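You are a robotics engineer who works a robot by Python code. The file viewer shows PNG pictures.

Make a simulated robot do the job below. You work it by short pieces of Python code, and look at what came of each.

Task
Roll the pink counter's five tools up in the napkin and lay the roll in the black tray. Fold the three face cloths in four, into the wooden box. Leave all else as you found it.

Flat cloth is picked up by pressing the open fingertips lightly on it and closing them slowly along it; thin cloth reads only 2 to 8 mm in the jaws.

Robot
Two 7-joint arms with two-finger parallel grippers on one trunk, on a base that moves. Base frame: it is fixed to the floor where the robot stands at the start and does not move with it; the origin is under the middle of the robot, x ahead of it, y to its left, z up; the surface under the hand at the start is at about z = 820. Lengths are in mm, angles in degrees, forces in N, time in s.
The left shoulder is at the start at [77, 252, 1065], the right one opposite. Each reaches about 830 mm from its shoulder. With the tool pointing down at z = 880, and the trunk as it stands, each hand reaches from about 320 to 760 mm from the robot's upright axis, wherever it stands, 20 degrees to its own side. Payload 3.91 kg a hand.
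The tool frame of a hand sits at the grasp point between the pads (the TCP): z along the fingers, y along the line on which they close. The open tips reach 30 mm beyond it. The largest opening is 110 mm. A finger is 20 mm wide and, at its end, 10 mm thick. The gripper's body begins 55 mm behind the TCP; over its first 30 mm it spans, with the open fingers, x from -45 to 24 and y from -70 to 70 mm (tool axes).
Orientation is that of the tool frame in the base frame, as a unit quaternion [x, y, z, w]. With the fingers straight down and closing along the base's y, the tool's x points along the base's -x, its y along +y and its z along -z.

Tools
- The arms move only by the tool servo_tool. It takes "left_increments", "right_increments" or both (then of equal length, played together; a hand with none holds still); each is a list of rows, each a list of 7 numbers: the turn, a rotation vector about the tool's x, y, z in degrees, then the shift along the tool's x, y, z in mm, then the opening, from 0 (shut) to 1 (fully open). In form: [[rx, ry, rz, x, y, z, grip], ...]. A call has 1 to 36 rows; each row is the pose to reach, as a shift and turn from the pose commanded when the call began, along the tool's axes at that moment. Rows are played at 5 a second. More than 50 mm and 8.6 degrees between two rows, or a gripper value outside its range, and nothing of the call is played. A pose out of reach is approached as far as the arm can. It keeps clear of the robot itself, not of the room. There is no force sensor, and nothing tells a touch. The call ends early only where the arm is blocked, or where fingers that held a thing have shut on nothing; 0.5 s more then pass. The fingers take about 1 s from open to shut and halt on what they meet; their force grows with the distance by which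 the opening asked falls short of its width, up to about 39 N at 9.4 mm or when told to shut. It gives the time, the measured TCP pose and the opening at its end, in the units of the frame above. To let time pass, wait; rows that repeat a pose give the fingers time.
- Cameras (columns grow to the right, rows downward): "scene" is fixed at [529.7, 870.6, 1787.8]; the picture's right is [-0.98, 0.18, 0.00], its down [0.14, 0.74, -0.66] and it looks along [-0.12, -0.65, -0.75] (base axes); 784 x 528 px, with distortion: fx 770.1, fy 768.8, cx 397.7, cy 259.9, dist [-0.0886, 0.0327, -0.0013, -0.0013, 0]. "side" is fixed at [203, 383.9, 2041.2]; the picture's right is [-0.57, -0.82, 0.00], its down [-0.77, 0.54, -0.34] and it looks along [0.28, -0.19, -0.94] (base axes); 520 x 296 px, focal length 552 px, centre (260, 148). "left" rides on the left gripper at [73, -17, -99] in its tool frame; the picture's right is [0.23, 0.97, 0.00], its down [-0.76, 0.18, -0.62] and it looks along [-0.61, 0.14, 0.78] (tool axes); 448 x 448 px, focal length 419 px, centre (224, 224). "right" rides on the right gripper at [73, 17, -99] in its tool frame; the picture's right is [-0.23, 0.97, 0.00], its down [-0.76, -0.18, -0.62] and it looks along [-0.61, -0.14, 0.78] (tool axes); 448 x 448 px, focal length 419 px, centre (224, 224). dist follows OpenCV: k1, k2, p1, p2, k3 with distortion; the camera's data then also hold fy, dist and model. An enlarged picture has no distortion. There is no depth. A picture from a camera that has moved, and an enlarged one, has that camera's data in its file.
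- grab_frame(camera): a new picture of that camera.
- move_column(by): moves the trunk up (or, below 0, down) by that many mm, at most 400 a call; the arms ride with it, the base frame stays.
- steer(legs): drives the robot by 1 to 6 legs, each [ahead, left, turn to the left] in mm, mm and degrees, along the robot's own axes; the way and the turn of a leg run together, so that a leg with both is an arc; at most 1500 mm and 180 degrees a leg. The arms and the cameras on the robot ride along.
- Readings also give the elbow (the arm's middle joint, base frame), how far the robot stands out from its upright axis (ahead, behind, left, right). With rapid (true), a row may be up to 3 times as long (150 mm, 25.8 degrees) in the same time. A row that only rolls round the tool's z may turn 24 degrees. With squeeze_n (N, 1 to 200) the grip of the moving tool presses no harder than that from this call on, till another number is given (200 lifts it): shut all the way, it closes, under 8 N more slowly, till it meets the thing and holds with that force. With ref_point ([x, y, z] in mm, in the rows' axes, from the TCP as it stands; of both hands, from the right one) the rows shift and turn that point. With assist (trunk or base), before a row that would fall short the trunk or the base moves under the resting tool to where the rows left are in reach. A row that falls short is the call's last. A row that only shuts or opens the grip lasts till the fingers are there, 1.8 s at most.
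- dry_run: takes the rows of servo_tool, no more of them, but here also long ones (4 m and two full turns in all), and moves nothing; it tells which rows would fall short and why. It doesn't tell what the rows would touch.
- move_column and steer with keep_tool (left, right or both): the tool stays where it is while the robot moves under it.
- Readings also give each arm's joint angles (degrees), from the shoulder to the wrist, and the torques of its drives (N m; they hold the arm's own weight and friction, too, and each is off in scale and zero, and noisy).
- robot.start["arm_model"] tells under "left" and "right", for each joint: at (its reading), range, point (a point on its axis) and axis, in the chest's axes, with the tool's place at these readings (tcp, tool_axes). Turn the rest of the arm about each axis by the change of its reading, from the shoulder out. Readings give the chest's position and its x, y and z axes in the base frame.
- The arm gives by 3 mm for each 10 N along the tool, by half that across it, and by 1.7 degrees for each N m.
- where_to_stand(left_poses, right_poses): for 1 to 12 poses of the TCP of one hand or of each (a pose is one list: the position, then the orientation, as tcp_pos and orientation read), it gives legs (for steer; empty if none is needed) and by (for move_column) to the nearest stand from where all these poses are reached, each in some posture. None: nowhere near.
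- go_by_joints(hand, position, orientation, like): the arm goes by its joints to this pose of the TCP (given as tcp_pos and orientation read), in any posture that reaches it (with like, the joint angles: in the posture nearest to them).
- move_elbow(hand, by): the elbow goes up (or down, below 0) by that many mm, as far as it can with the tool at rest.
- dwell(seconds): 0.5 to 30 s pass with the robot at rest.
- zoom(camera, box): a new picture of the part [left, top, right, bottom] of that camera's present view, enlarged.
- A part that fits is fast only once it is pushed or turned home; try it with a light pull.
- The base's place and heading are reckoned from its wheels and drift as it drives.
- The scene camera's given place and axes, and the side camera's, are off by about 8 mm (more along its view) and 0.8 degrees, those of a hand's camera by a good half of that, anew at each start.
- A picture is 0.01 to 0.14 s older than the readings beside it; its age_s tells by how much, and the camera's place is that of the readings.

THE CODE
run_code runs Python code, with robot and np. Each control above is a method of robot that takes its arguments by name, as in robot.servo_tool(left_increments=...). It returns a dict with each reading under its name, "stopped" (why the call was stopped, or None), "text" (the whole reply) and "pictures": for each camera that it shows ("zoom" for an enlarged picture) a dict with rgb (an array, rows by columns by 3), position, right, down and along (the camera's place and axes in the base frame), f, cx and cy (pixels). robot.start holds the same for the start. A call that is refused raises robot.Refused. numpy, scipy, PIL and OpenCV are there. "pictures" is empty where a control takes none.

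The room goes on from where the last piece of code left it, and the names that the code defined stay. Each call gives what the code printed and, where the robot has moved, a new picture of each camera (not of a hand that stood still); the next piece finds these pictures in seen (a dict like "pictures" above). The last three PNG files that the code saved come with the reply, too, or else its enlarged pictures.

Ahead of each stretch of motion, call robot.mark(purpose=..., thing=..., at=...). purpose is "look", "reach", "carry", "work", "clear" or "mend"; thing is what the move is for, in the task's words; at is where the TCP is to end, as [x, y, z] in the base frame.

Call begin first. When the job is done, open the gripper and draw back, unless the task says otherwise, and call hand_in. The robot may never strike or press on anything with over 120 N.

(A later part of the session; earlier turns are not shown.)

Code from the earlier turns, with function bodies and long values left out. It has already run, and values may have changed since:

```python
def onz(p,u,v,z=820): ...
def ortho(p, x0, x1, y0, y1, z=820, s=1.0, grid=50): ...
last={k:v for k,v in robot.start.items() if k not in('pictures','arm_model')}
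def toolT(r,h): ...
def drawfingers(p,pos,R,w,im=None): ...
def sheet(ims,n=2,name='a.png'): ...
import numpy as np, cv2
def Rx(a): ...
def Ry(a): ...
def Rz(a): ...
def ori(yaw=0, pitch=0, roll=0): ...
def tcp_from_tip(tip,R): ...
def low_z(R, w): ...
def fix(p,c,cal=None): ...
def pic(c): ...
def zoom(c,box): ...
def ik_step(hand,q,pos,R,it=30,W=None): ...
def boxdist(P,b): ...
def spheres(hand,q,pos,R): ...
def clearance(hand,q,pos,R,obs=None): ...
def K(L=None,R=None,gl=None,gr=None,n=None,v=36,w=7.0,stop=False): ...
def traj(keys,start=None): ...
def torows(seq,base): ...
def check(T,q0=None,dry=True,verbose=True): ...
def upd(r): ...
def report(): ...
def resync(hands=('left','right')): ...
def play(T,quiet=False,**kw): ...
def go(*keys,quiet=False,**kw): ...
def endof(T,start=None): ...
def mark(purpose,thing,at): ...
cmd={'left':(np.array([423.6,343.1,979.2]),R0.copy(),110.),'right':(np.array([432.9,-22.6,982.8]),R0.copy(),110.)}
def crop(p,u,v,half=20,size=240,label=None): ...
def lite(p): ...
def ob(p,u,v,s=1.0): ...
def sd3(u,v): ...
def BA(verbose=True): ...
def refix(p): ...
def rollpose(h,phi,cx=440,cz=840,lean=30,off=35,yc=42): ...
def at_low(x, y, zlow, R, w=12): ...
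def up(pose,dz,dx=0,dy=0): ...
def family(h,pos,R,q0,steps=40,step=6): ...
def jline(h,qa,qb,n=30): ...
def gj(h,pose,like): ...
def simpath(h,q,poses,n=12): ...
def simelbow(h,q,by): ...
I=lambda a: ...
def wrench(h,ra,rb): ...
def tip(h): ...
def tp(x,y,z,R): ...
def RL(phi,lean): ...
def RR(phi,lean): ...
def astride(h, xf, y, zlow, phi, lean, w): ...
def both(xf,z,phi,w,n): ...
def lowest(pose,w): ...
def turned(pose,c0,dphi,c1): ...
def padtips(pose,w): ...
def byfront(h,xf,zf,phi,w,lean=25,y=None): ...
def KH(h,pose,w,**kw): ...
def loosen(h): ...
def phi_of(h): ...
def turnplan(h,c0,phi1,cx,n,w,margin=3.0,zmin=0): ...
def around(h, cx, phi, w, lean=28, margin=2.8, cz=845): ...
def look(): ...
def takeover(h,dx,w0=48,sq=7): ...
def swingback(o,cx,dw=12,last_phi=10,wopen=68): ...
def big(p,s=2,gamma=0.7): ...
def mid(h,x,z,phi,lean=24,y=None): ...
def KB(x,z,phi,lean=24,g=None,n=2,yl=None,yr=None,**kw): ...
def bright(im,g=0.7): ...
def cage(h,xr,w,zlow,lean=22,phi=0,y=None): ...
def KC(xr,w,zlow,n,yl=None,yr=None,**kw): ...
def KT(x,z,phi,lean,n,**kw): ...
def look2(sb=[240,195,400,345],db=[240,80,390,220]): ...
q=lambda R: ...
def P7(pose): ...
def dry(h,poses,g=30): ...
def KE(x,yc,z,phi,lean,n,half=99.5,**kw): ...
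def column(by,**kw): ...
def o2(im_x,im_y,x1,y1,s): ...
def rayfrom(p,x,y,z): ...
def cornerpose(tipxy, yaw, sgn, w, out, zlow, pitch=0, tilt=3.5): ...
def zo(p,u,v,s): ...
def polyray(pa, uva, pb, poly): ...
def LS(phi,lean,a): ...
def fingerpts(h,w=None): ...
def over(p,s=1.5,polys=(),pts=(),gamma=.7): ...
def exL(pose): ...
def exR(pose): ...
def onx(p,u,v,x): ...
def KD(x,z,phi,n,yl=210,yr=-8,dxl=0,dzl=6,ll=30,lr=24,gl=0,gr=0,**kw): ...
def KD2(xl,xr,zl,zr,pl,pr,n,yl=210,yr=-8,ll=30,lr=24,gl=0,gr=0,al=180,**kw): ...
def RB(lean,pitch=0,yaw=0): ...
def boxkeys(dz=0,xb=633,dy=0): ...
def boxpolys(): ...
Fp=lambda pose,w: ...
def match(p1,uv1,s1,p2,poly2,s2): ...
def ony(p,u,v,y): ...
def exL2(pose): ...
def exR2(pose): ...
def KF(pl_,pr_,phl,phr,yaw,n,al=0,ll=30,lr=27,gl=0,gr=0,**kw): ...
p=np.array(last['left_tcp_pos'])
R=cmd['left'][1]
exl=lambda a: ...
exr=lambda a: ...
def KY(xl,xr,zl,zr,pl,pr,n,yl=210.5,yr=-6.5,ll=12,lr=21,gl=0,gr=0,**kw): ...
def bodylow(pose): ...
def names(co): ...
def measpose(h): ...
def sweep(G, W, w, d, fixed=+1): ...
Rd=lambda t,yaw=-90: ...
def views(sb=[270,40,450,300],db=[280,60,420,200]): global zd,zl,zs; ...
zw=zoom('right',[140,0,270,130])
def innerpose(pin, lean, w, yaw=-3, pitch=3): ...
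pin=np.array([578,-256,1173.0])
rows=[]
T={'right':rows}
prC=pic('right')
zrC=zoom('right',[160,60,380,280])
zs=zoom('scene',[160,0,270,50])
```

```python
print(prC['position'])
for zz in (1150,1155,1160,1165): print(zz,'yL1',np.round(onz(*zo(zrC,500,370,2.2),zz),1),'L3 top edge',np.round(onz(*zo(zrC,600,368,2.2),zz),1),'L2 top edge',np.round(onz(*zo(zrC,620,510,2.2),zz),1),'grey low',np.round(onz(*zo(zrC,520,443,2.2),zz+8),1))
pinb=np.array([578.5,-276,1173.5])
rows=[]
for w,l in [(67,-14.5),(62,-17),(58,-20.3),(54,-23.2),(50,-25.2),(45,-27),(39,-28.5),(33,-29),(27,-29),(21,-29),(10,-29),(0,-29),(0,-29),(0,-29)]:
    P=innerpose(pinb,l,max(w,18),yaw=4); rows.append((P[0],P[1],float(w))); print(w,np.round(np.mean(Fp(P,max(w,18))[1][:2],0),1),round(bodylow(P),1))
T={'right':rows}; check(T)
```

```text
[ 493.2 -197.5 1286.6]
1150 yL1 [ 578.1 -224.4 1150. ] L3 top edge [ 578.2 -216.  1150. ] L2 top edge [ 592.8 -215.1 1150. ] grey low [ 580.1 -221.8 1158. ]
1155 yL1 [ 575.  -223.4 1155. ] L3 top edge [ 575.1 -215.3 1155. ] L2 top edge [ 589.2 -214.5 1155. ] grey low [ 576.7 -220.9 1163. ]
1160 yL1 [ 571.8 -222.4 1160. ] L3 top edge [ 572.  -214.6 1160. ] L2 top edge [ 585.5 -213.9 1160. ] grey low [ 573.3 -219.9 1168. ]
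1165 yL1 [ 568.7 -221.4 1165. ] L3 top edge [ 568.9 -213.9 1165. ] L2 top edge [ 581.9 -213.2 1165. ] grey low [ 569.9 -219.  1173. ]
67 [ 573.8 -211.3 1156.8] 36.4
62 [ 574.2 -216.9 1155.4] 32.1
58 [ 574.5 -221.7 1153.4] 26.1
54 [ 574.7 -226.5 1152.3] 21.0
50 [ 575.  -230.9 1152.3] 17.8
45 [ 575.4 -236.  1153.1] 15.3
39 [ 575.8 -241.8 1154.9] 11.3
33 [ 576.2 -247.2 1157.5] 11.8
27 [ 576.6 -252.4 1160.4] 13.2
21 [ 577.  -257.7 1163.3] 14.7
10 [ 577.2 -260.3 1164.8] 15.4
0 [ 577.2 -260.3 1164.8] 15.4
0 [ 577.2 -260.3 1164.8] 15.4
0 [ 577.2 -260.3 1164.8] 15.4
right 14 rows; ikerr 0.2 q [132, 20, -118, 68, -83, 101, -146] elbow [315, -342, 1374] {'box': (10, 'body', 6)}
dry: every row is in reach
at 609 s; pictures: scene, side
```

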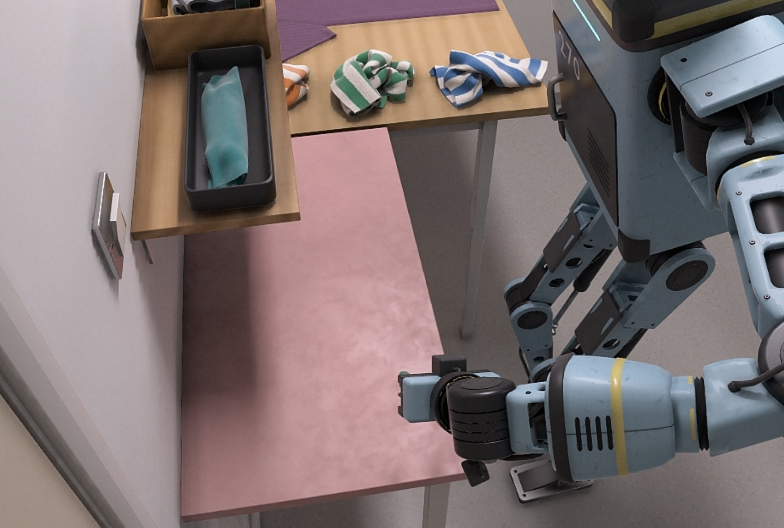

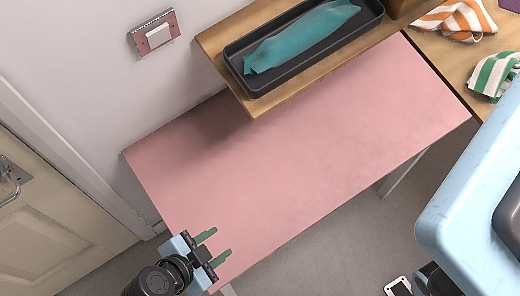

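```python
rows=[]
for w,l in [(67,-14),(62,-16.3),(58,-18.7),(54,-20.3),(50,-21.8),(45,-23.3),(41,-24.5)]:
    P=innerpose(pinb,l,w,yaw=4); rows.append((P[0],P[1],float(w)))
play({'right':rows})
prC=pic('right'); zrC=zoom('right',[160,60,380,280]); big(zrC,2.2,.45).save('a1.png')
zs=zoom('scene',[190,0,270,40]); big(zs,1.6,.5).save('a2.png')
```

```text
left tcp [395.1 365.7 971.1] err [-1.2 -0.5  0.2] rot [0.2 0.1 0.3] w 40.8 q [82, 83, -90, 103, 131, -54, -96] elb [92, 578, 1209]
right tcp [ 576.2 -244.7 1191.5] err [ 0.7  0.4 -0.8] rot [ 0.2 -0.  -0.2] w 41.1 q [130, 21, -115, 68, -82, 100, -145] elb [316, -348, 1368]
t 611.1 chest [5.6, 0.2, 1239.7] stopped None
at 611 s; pictures: scene, right, side, a1.png, a2.png
```

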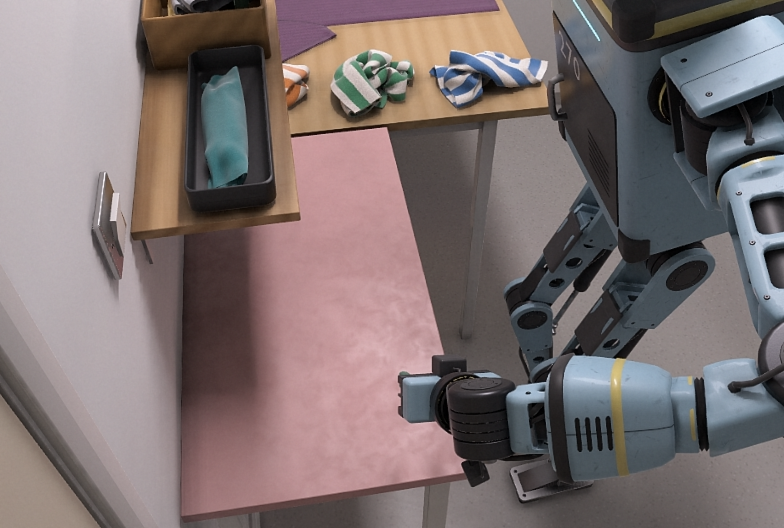

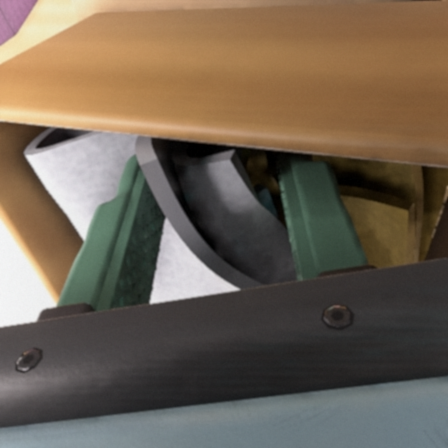

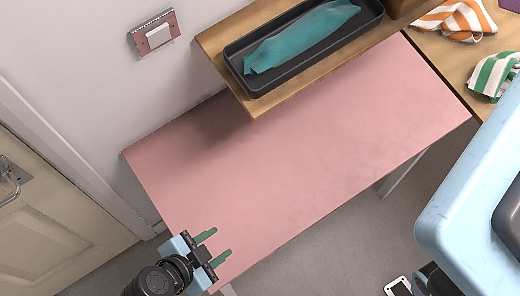

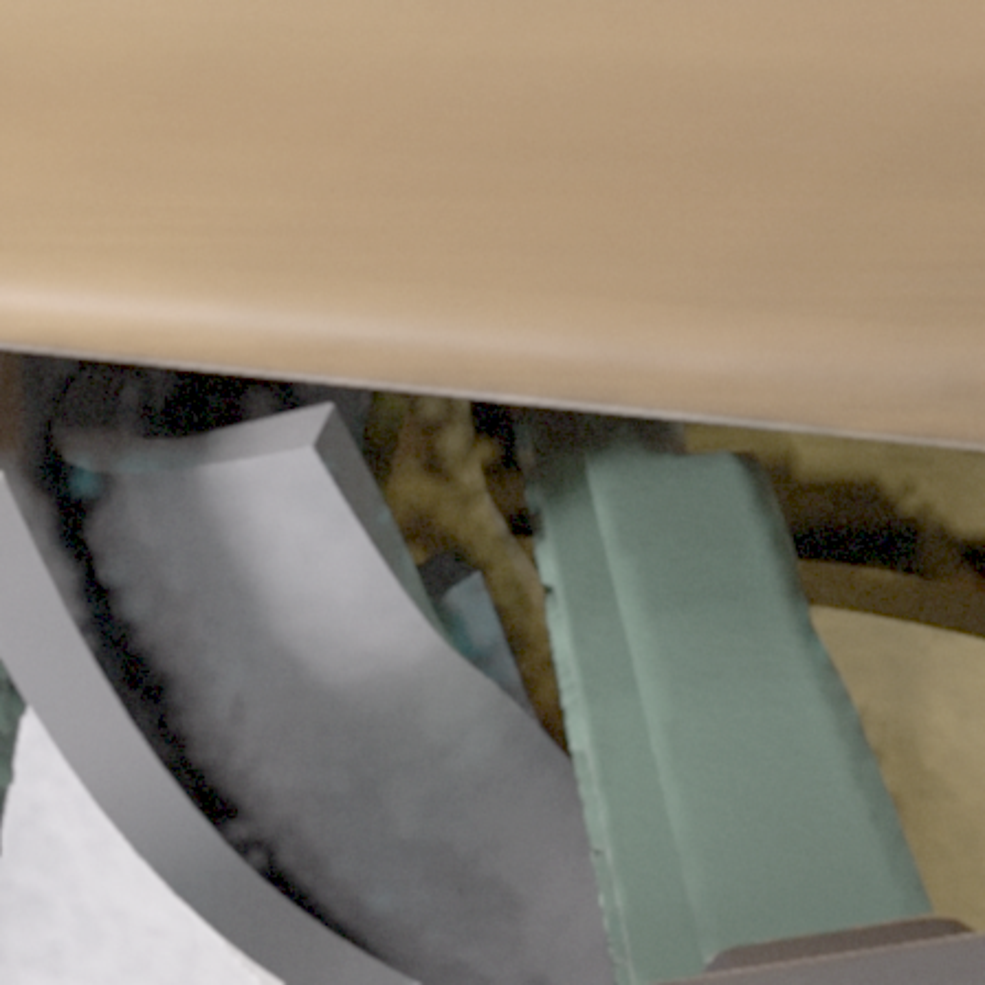

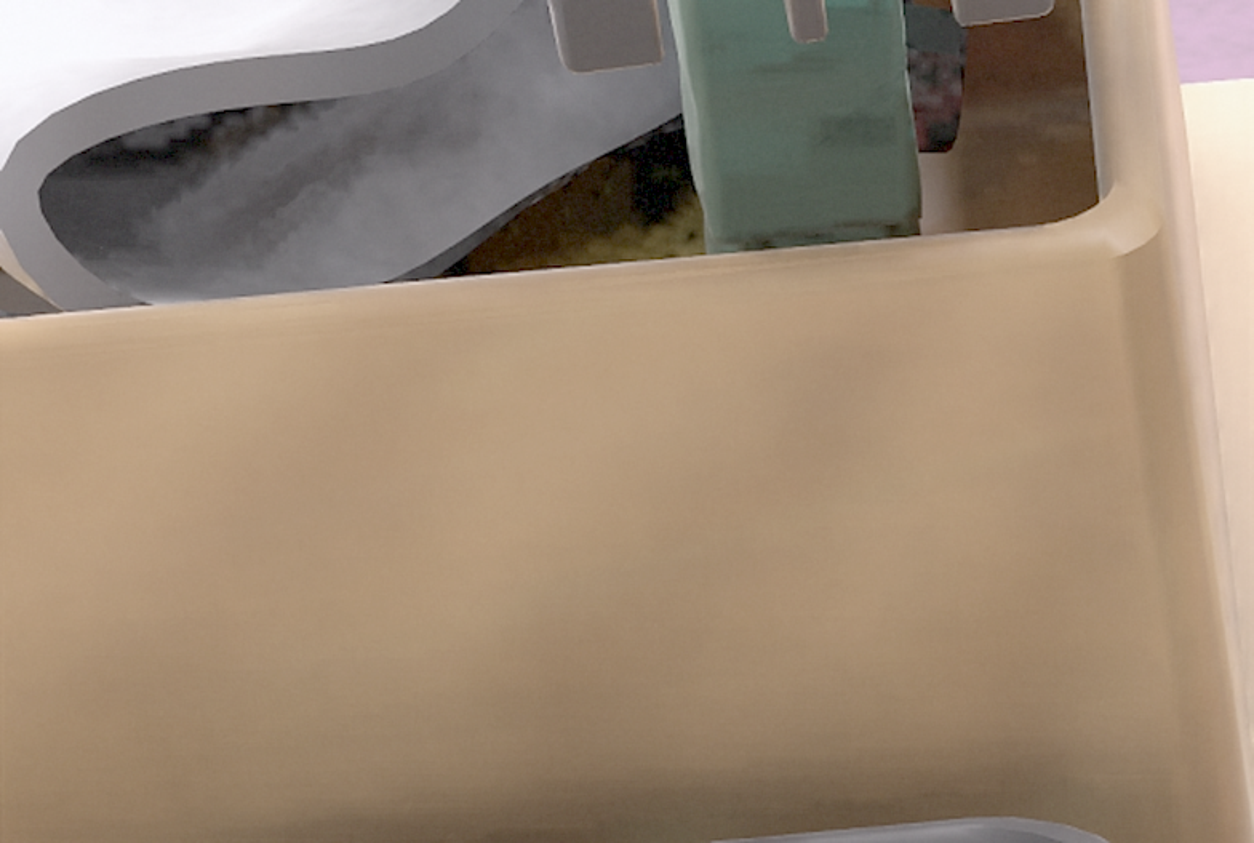

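```python
rows=[]
for w,l in [(36,-25.5),(31,-26.5),(26,-27),(20,-27),(10,-27),(0,-27),(0,-27),(0,-27)]:
    P=innerpose(pinb,l,max(w,17),yaw=4); rows.append((P[0],P[1],float(w)))
play({'right':rows},squeeze_n=25)
prC=pic('right'); zrC=zoom('right',[130,90,370,330]); big(zrC,2.2,.45).save('a1.png')
zs=zoom('scene',[160,0,270,50]); big(zs,1.6,.5).save('a2.png')
```

```text
left tcp [395.1 365.7 971.1] err [-1.2 -0.5  0.2] rot [0.2 0.1 0.3] w 40.8 q [82, 83, -90, 103, 131, -54, -96] elb [92, 578, 1210]
right tcp [ 575.9 -255.  1195. ] err [-0.4 -0.1 -1.4] rot [-0.2 -0.   0.3] w 17.3 q [131, 21, -116, 69, -83, 101, -146] elb [315, -349, 1371]
t 613.3 chest [5.6, 0.1, 1239.8] stopped None
at 613 s; pictures: scene, right, side, a1.png, a2.png
```

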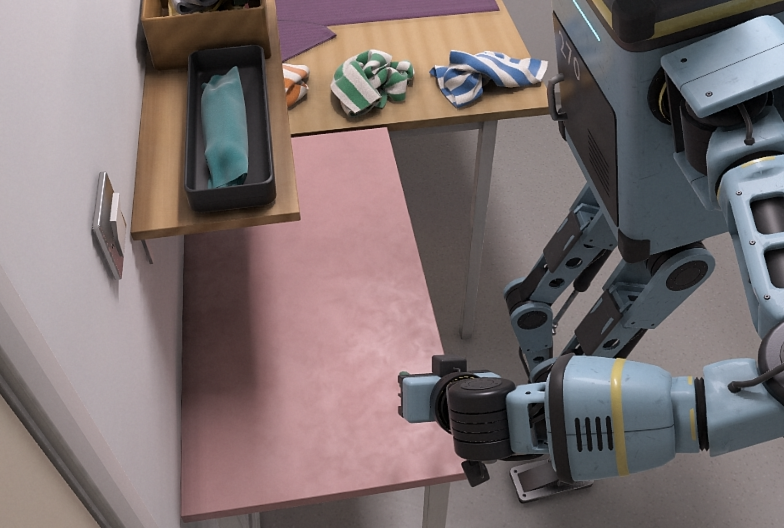

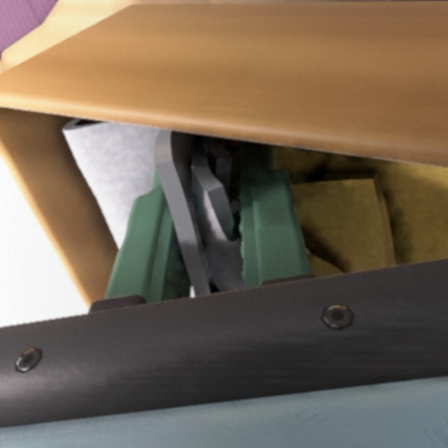

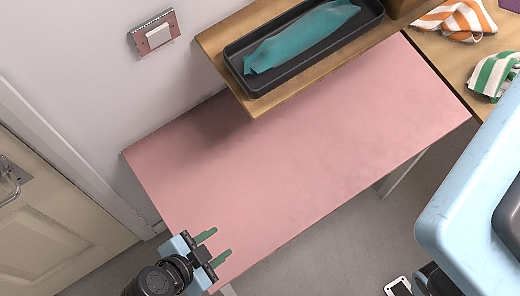

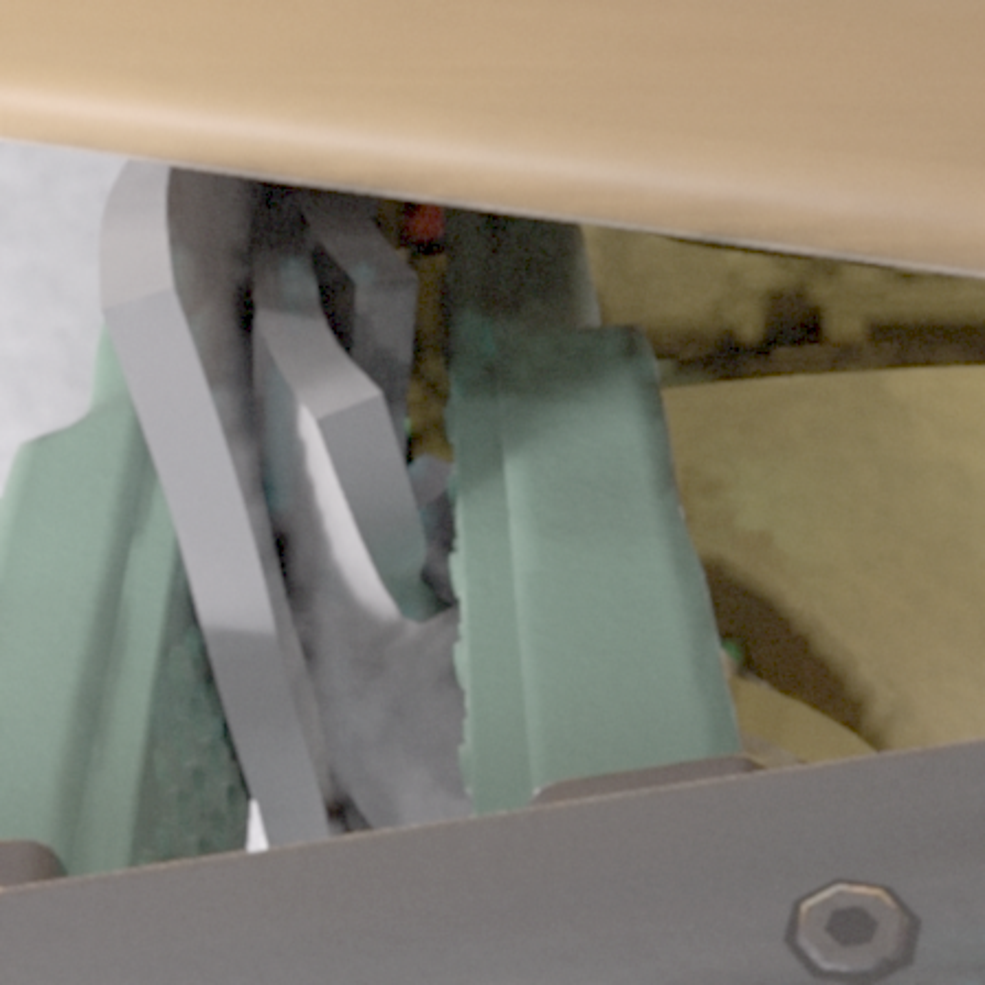

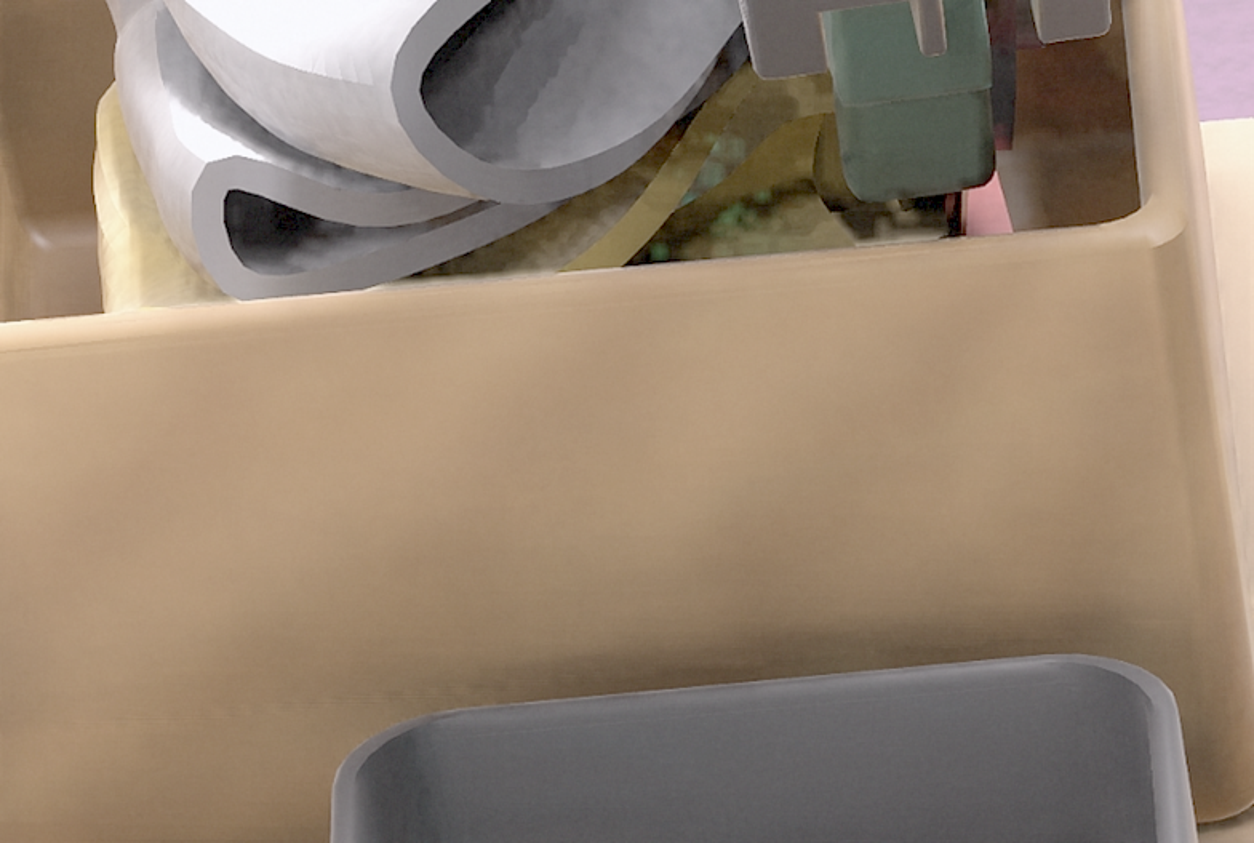

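```python
zq=zoom('right',[250,130,448,300]); big(zq,2.2,.4).save('a1.png')
ortho(prC,530,680,-300,-150,1157,6,grid=10).point(lambda v:255*(v/255)**.55).save('a2.png')
```

```text
at 613 s; pictures: a1.png, a2.png
```

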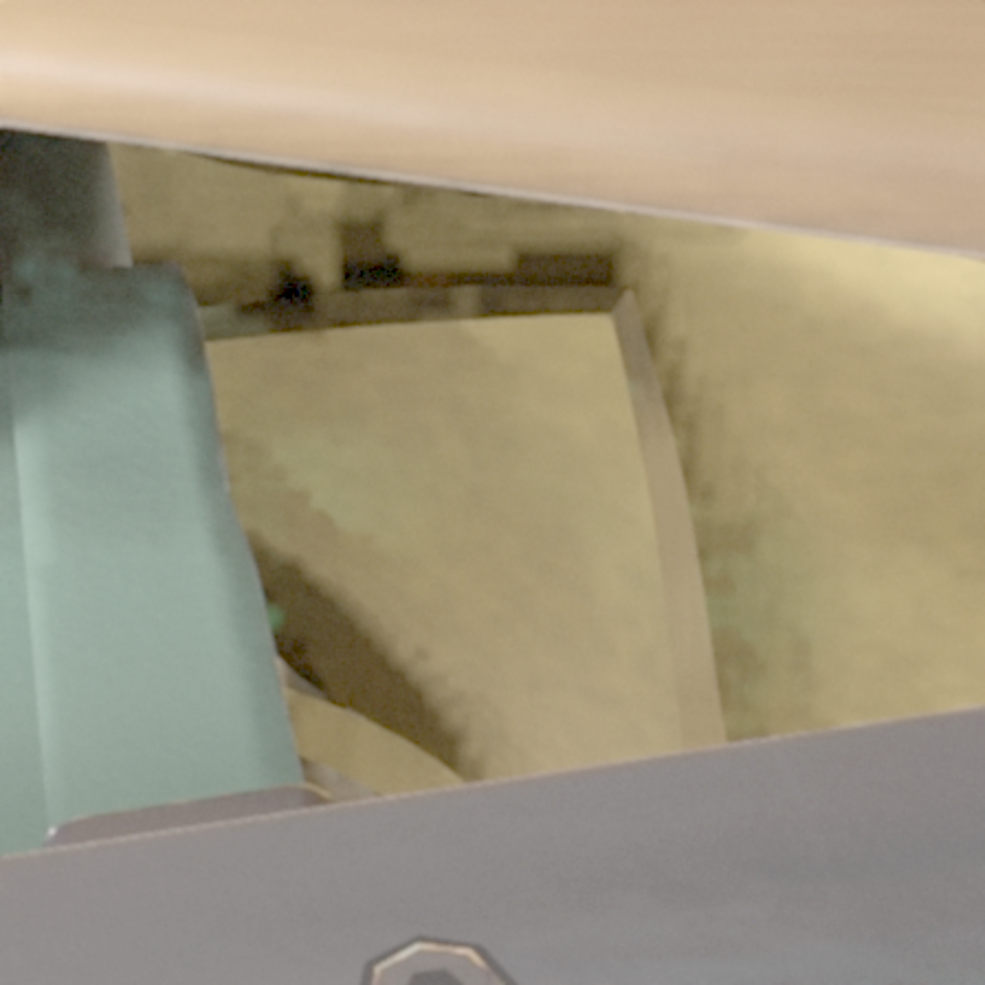

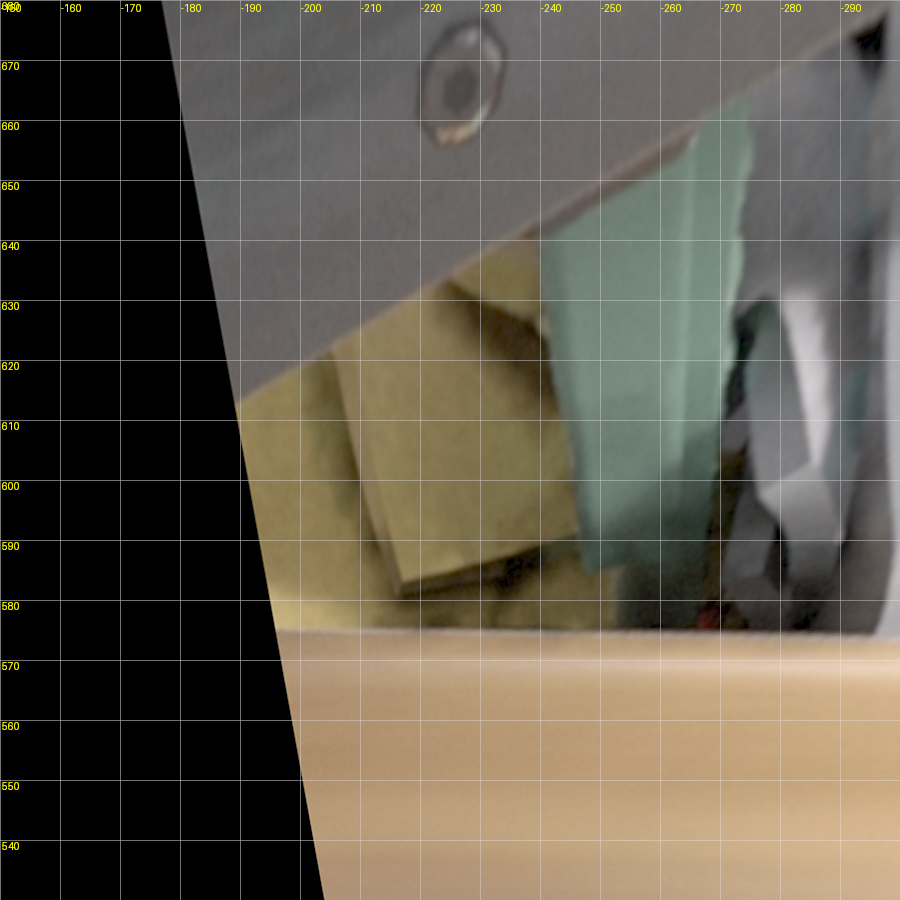

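```python
t0=tip('right'); Rg=cmd['right'][1].copy()
T=traj([K(R=tp(*(t0+[1,4,7]),RB(-25,3,3)),gr=0,n=2),K(R=tp(*(t0+[4,17,8]),RB(-21,3,0)),gr=0,n=4)])
check(T,dry=False); print(bodylow(T['right'][-1][:2]))
play(T)
prC=pic('right'); big(prC,2,.5).save('a1.png')
ortho(prC,530,680,-340,-150,1157,5,grid=10).point(lambda v:255*(v/255)**.55).save('a3.png')
zs=zoom('scene',[160,0,270,50]); big(zs,1.6,.5).save('a2.png')
```

```text
right 6 rows; ikerr 0.0 q [131, 21, -114, 66, -80, 100, -143] elbow [315, -346, 1372] {'box': (24, 'body', 0)}
38.42951227305298
left tcp [395.  365.5 971.3] err [-1.3 -0.7  0.4] rot [0.2 0.1 0.3] w 40.8 q [82, 83, -90, 103, 131, -54, -96] elb [92, 578, 1210]
right tcp [ 580.5 -240.3 1204.7] err [ 0.2  0.4 -0.9] rot [-0.6 -0.3  0.1] w 17.3 q [131, 21, -114, 66, -81, 100, -143] elb [316, -346, 1371]
t 614.8 chest [5.5, 0.0, 1239.8] stopped None
at 615 s; pictures: scene, right, side, a1.png, a3.png, a2.png
```

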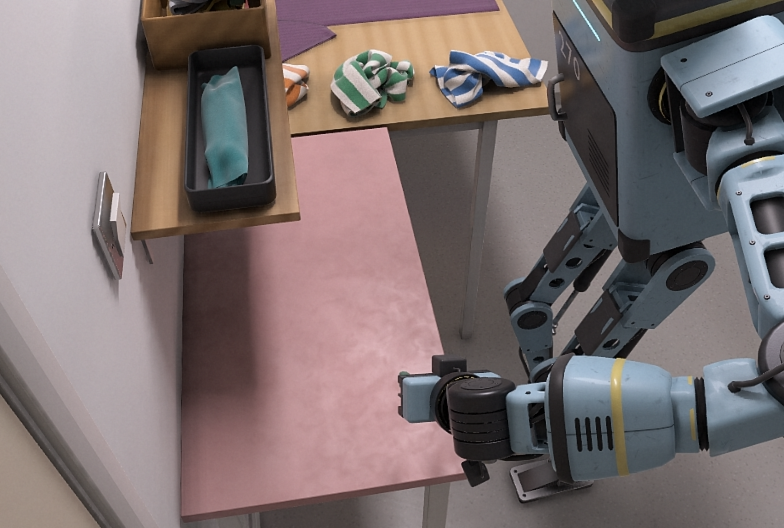

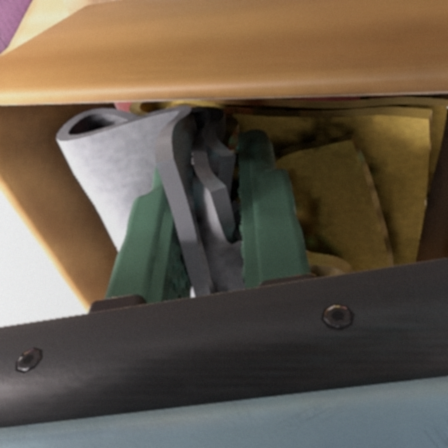

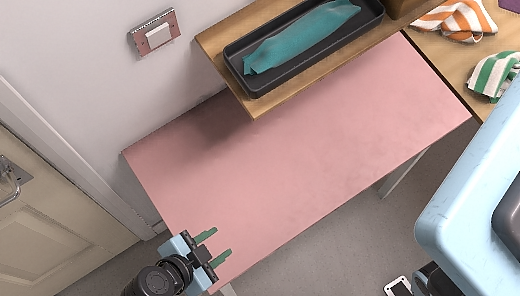

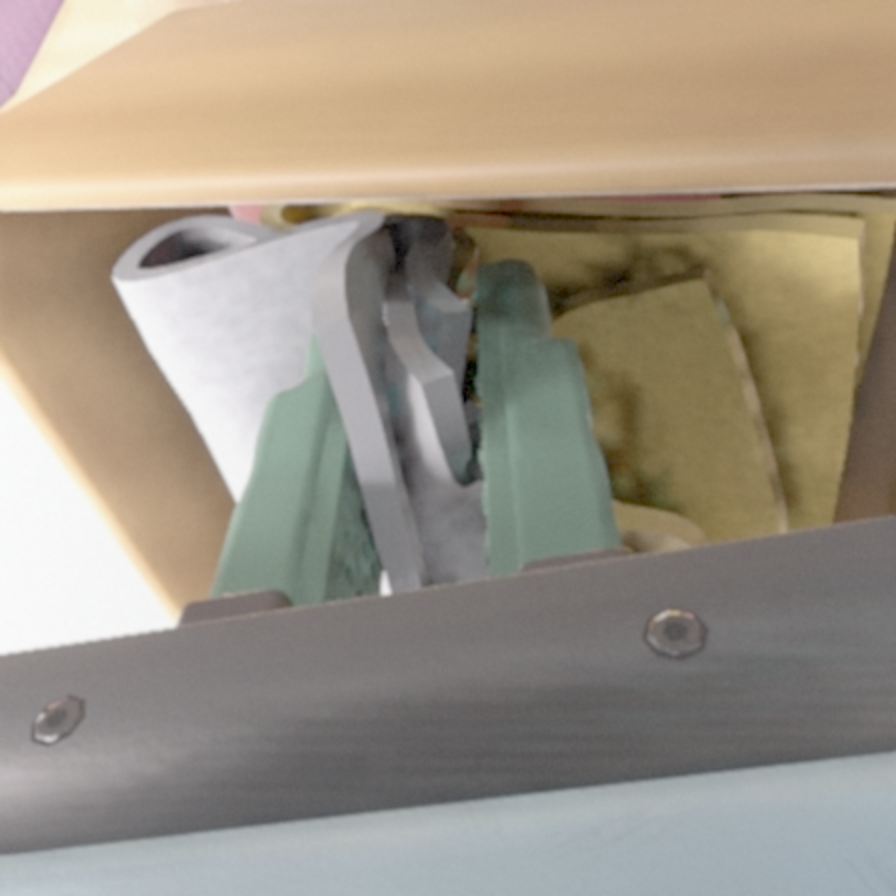

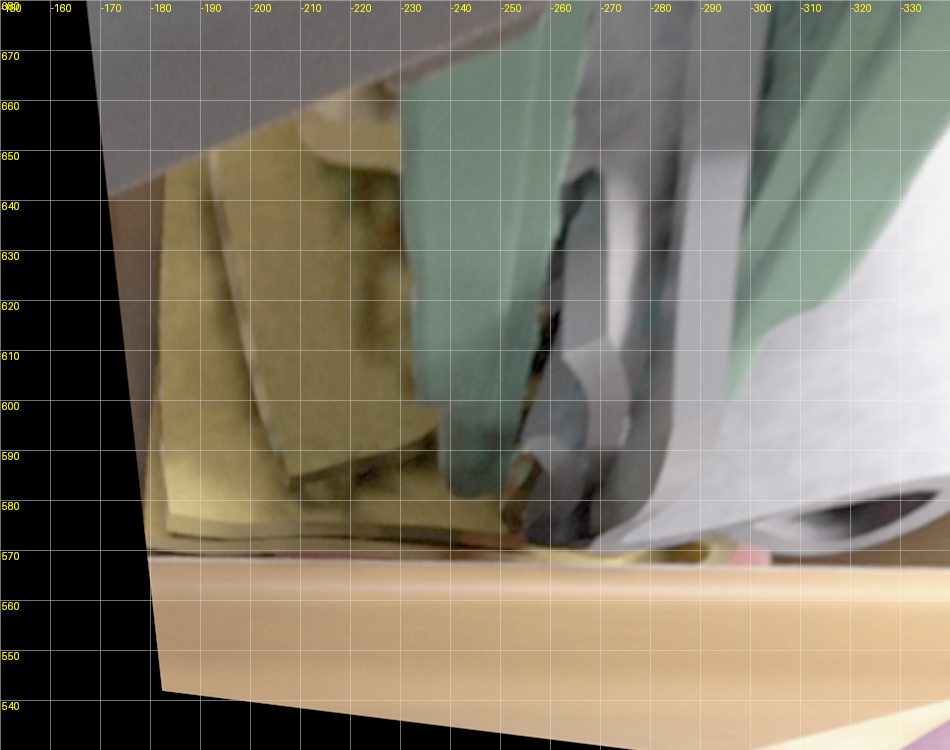

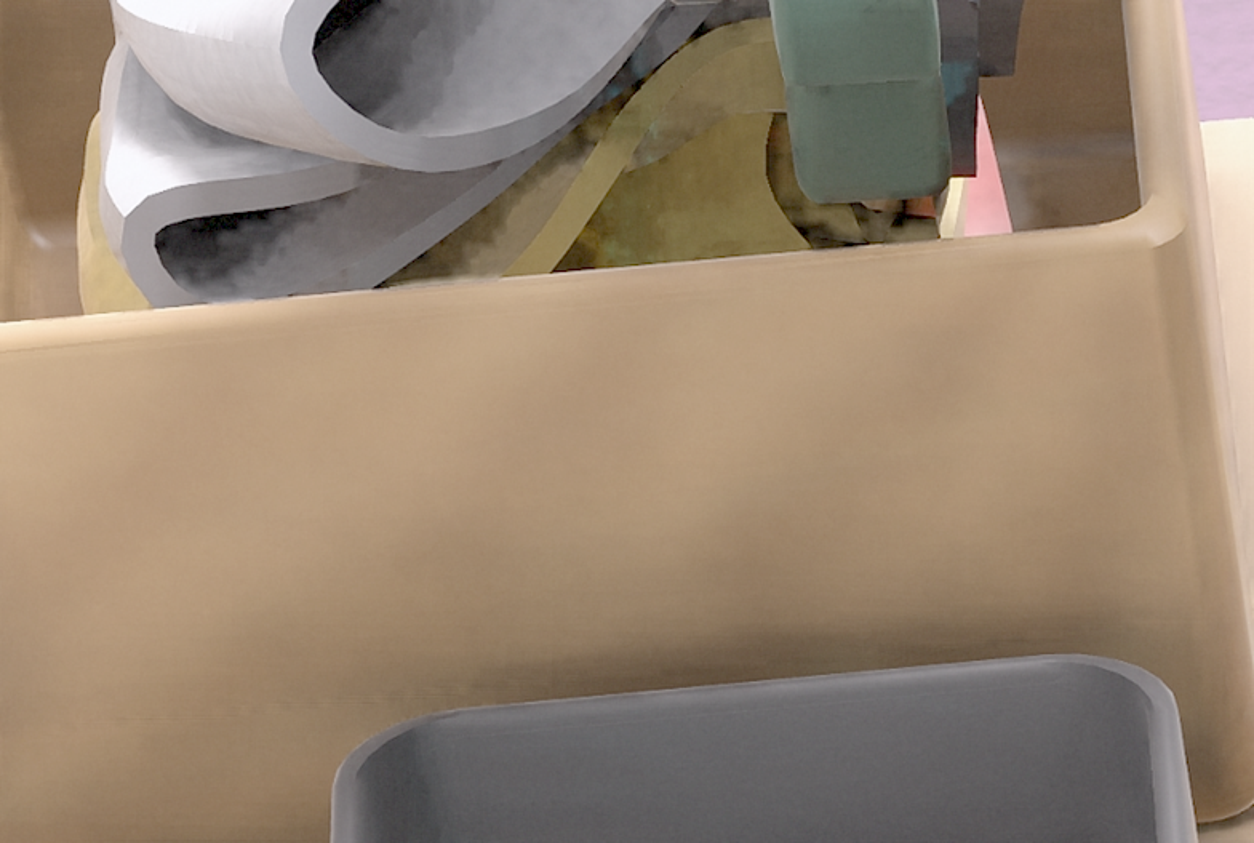

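```python
r=pic('right'); 
z1=zoom('scene',[160,0,270,50])
z2=zoom('right',[60,120,400,448])
print(type(r), r.keys() if isinstance(r,dict) else None)
big(r,2,.7).save('a.png'); big(z1,1,.7).save('b.png'); big(z2,1,.7).save('c.png')
print({k:v for k,v in last.items() if k.startswith('right')})
```

```text
<class 'dict'> dict_keys(['position', 'right', 'down', 'along', 'f', 'cx', 'cy', 'age_s', 'rgb', 'raw', 'cam'])
{'right_tcp_pos': [580.5, -240.3, 1204.7], 'right_orientation': [-0.005, 0.982, -0.187, 0.028], 'right_gripper_width': 17.3, 'right_joint angles': [130.7, 21.0, -113.6, 65.9, -80.6, 100.2, -142.7], 'right_joint torques': [20.3, -1.92, 7.32, -4.63, -0.01, -0.14, 0.21], 'right_elbow': [315.9, -346.0, 1371.2], "right joints allow a turn about the tool's z of": [320.0, -30.0]}
at 615 s; pictures: a.png, b.png, c.png
```

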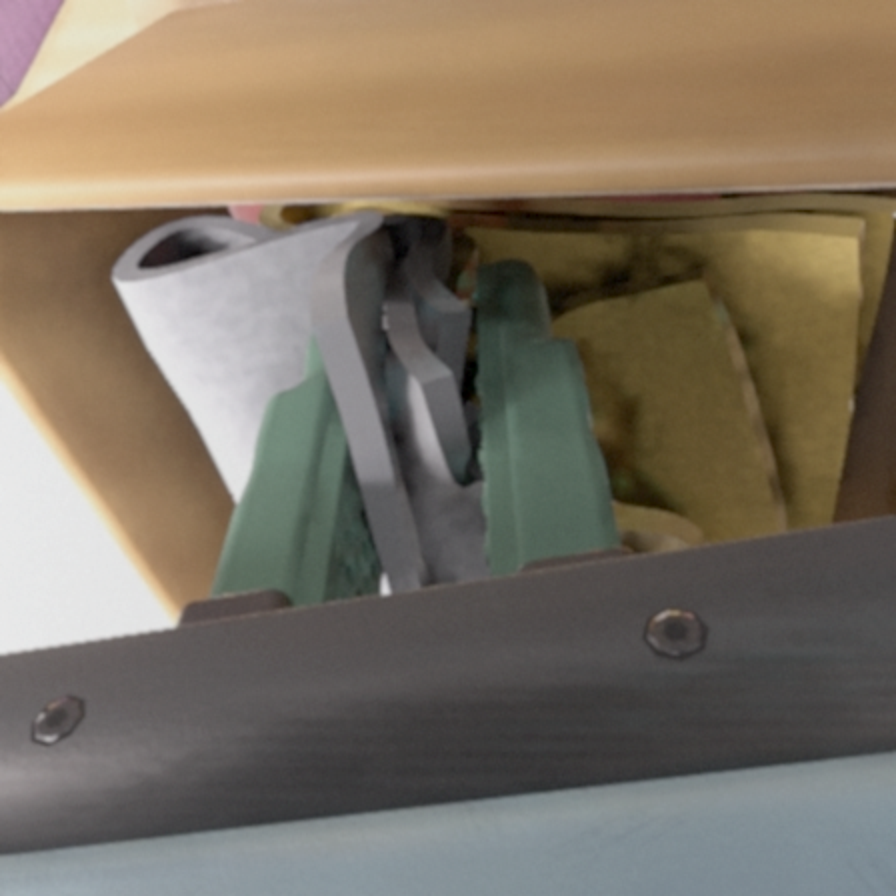

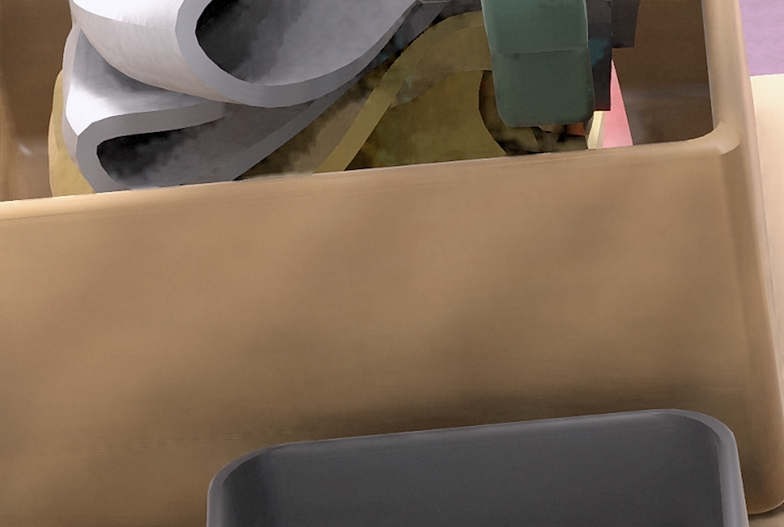

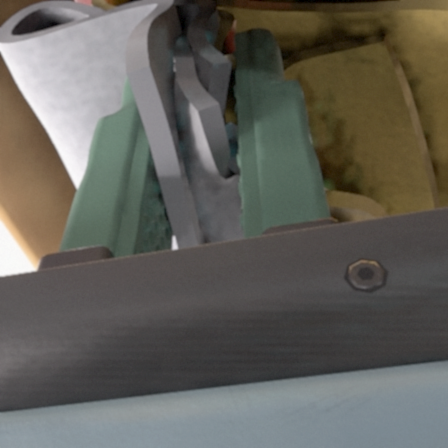

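```python
p,R=cmd['right']
goal=(p+np.array([3,13,0.]),R)
T=traj([K(R=goal,gr=0,n=4)])
print([ (np.round(a[0],1),a[2]) for a in T['right']], bodylow(goal))
mark('mend','yellow and grey face cloths',goal[0])
play(T,squeeze_n=25)
r=pic('right'); z1=zoom('scene',[160,0,270,50])
big(r,2,.7).save('a.png'); big(z1,1,.7).save('b.png')
```

```text
Traceback (most recent call last):
  File "code266", line 1, in <module>
    p,R=cmd['right']
    ^^^
ValueError: too many values to unpack (expected 2)
at 615 s; pictures: none, as the robot has not moved
```

```python
p,R=cmd['right'][:2]
goal=(p+np.array([3,13,0.]),R)
T=traj([K(R=goal,gr=0,n=4)])
print([ (np.round(a[0],1),a[2]) for a in T['right']], bodylow(goal), T.keys())
mark('mend','yellow and grey face cloths',goal[0])
play(T,squeeze_n=25)
r=pic('right'); z1=zoom('scene',[160,0,270,50])
big(r,2,.7).save('a.png'); big(z1,1,.7).save('b.png')
```

```text
[(array([ 581. , -237.9, 1205.6]), 0.0), (array([ 581.9, -233.9, 1205.6]), 0.0), (array([ 582.8, -230. , 1205.6]), 0.0), (array([ 583.3, -227.7, 1205.6]), 0.0)] 43.805031516232475 dict_keys(['right'])
left tcp [395.2 365.7 971.1] err [-1.1 -0.5  0.2] rot [0.2 0.1 0.3] w 40.8 q [82, 83, -90, 103, 131, -54, -96] elb [92, 578, 1210]
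right tcp [ 583.4 -228.  1204.5] err [ 0.1 -0.3 -1.1] rot [-0.6 -0.3  0.1] w 17.3 q [130, 19, -113, 64, -80, 100, -142] elb [320, -334, 1370]
t 616.1 chest [5.6, 0.2, 1239.7] stopped None
at 616 s; pictures: scene, right, side, a.png, b.png
```

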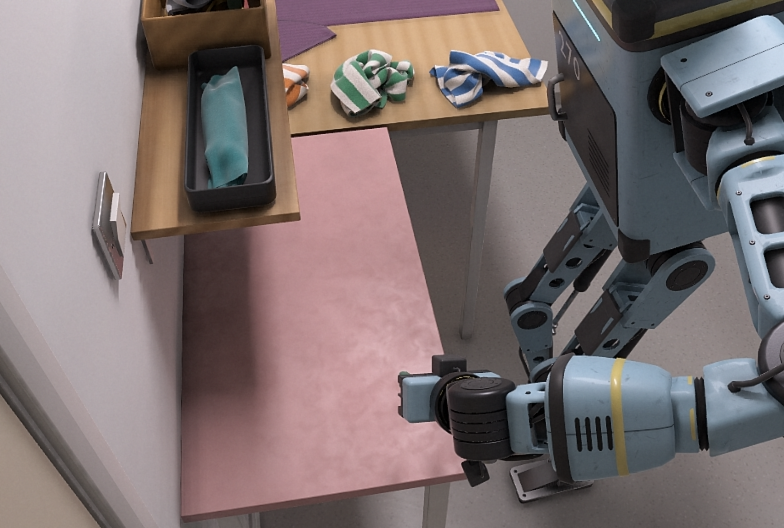

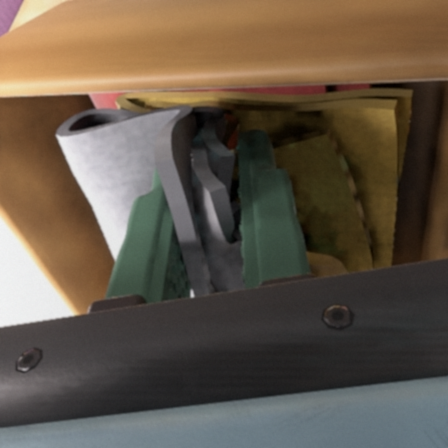

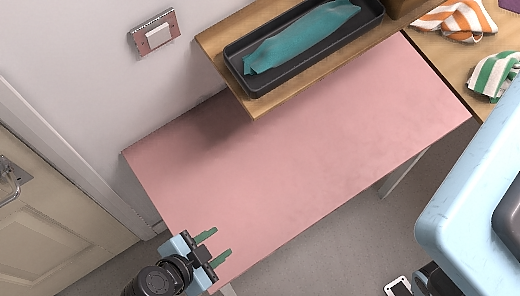

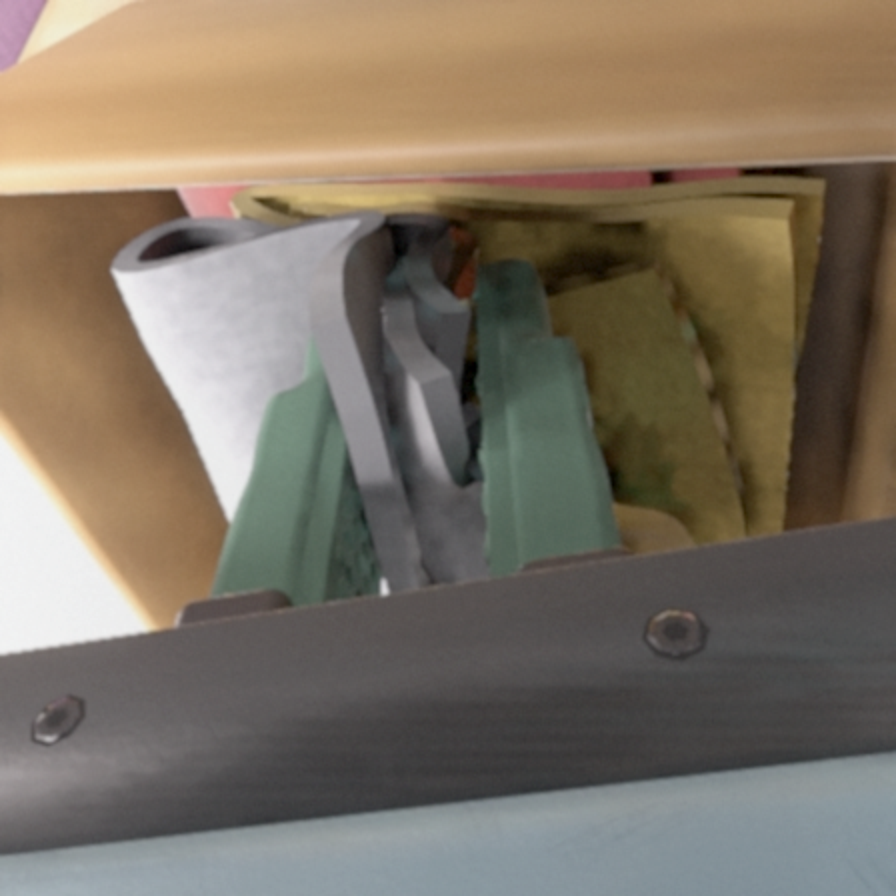

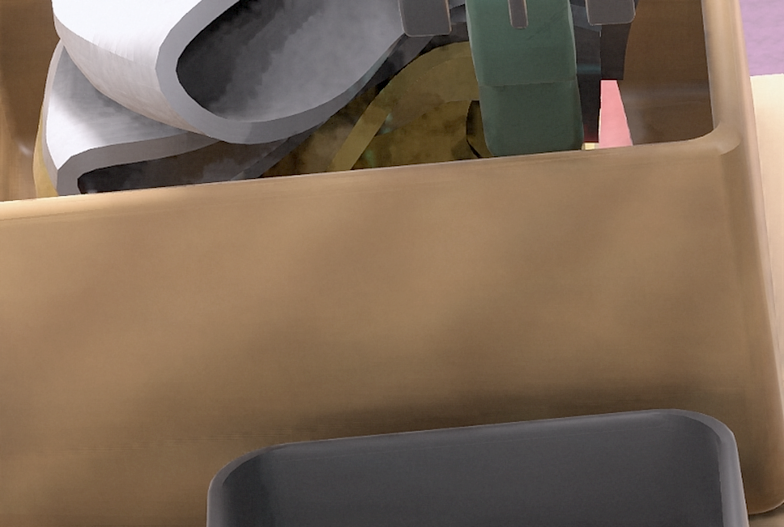

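```python
for nm,(u,v),z in [('L2',(660,268),1160),('L3',(792,212),1156),('L4',(824,190),1152),('L2edge',(745,535),1160),('yellow fold end',(232,205),1156),('grey fold',(112,268),1185),('greyloop',(170,235),1175)]:
    print(nm, np.round(onz(*zo(r,u,v,2),z),1))
print(tip('right'))
z2=zoom('right',[160,80,330,250]); big(z2,2,.6).save('a.png')
```

```text
L2 [ 583.5 -202.1 1160. ]
L3 [ 575.7 -181.4 1156. ]
L4 [ 574.2 -176.9 1152. ]
L2edge [ 651.5 -187.6 1160. ]
yellow fold end [ 570.3 -290.9 1156. ]
grey fold [ 567.3 -299.2 1185. ]
greyloop [ 566.3 -291.7 1175. ]
[ 584.9 -238.4 1177.7]
at 620 s; pictures: a.png
```

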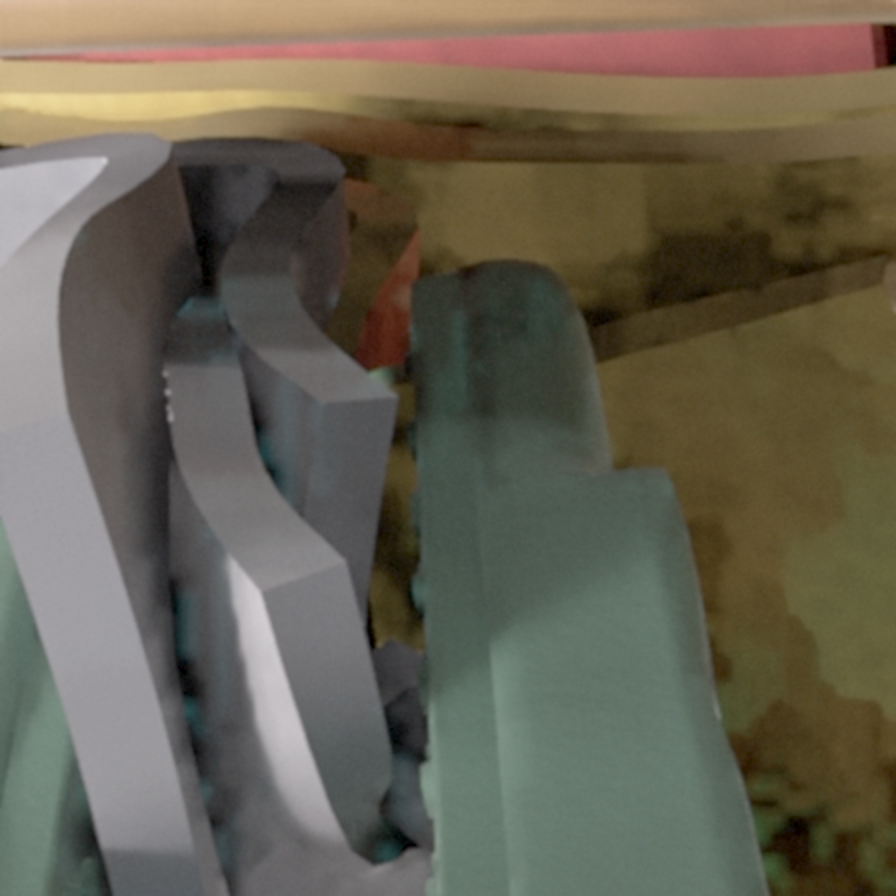

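```python
p,R=cmd['right'][:2]
low=(p+np.array([0,1,-7.]),R)
pin=low[0]+30*R[:,2]-R[:,1]*17.3/2
print(pin)
g1=innerpose(pin,-20,30,yaw=0,pitch=3); g2=innerpose(pin+[0,0,0],-19,43,yaw=0,pitch=3)
for g,w in ((low,17.3),(g1,30),(g2,43)):
    F=Fp(g,w); print(np.round(np.mean(F[0][:2],0),1),np.round(np.mean(F[1][:2],0),1),np.round(np.mean(F[1][2:],0),1),bodylow(g))
    # outer finger back face at rim height
    q0=g[0]+g[1]@np.array([0,w/2+10,30.]); d=-g[1][:,2]; s=(1194-q0[2])/d[2]; print('  back face at rim y',(q0+d*s)[1])
mark('mend','yellow and grey face cloths',g2[0])
play(traj([K(R=low,gr=0,n=2)]),squeeze_n=25,quiet=True)
loosen('right')
play(traj([K(R=g1,gr=30,n=3),K(R=g2,gr=43,n=3)]))
r=pic('right'); z1=zoom('scene',[160,0,270,50])
big(r,2,.7).save('a.png'); big(z1,1,.7).save('b.png')
```

```text
[ 584.9 -245.5 1173.8]
[ 584.9 -245.5 1173.8] [ 584.9 -229.4 1167.6] [ 584.9 -221.9 1164.7] 36.805031516232475
  back face at rim y -208.50499859010435
[ 584.9 -245.5 1173.8] [ 584.9 -217.3 1163.5] [ 584.9 -209.8 1160.8] 37.813250364539044
  back face at rim y -195.58298824857218
[ 584.9 -245.5 1173.8] [ 584.9 -204.9 1159.8] [ 584.9 -197.3 1157.1] 38.79922719528486
  back face at rim y -182.49395897646815
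left tcp [395.1 365.8 971. ] err [-1.2 -0.4  0.1] rot [0.2 0.1 0.3] w 40.8 q [82, 83, -90, 103, 131, -54, -96] elb [92, 578, 1209]
right tcp [ 583.8 -215.  1194.1] err [ 0.5  0.4 -1. ] rot [-0.2 -0.2  0.1] w 43.2 q [129, 19, -112, 64, -80, 99, -141] elb [323, -333, 1364]
t 621.9 chest [5.5, 0.3, 1239.7] stopped None
at 622 s; pictures: scene, right, side, a.png, b.png
```

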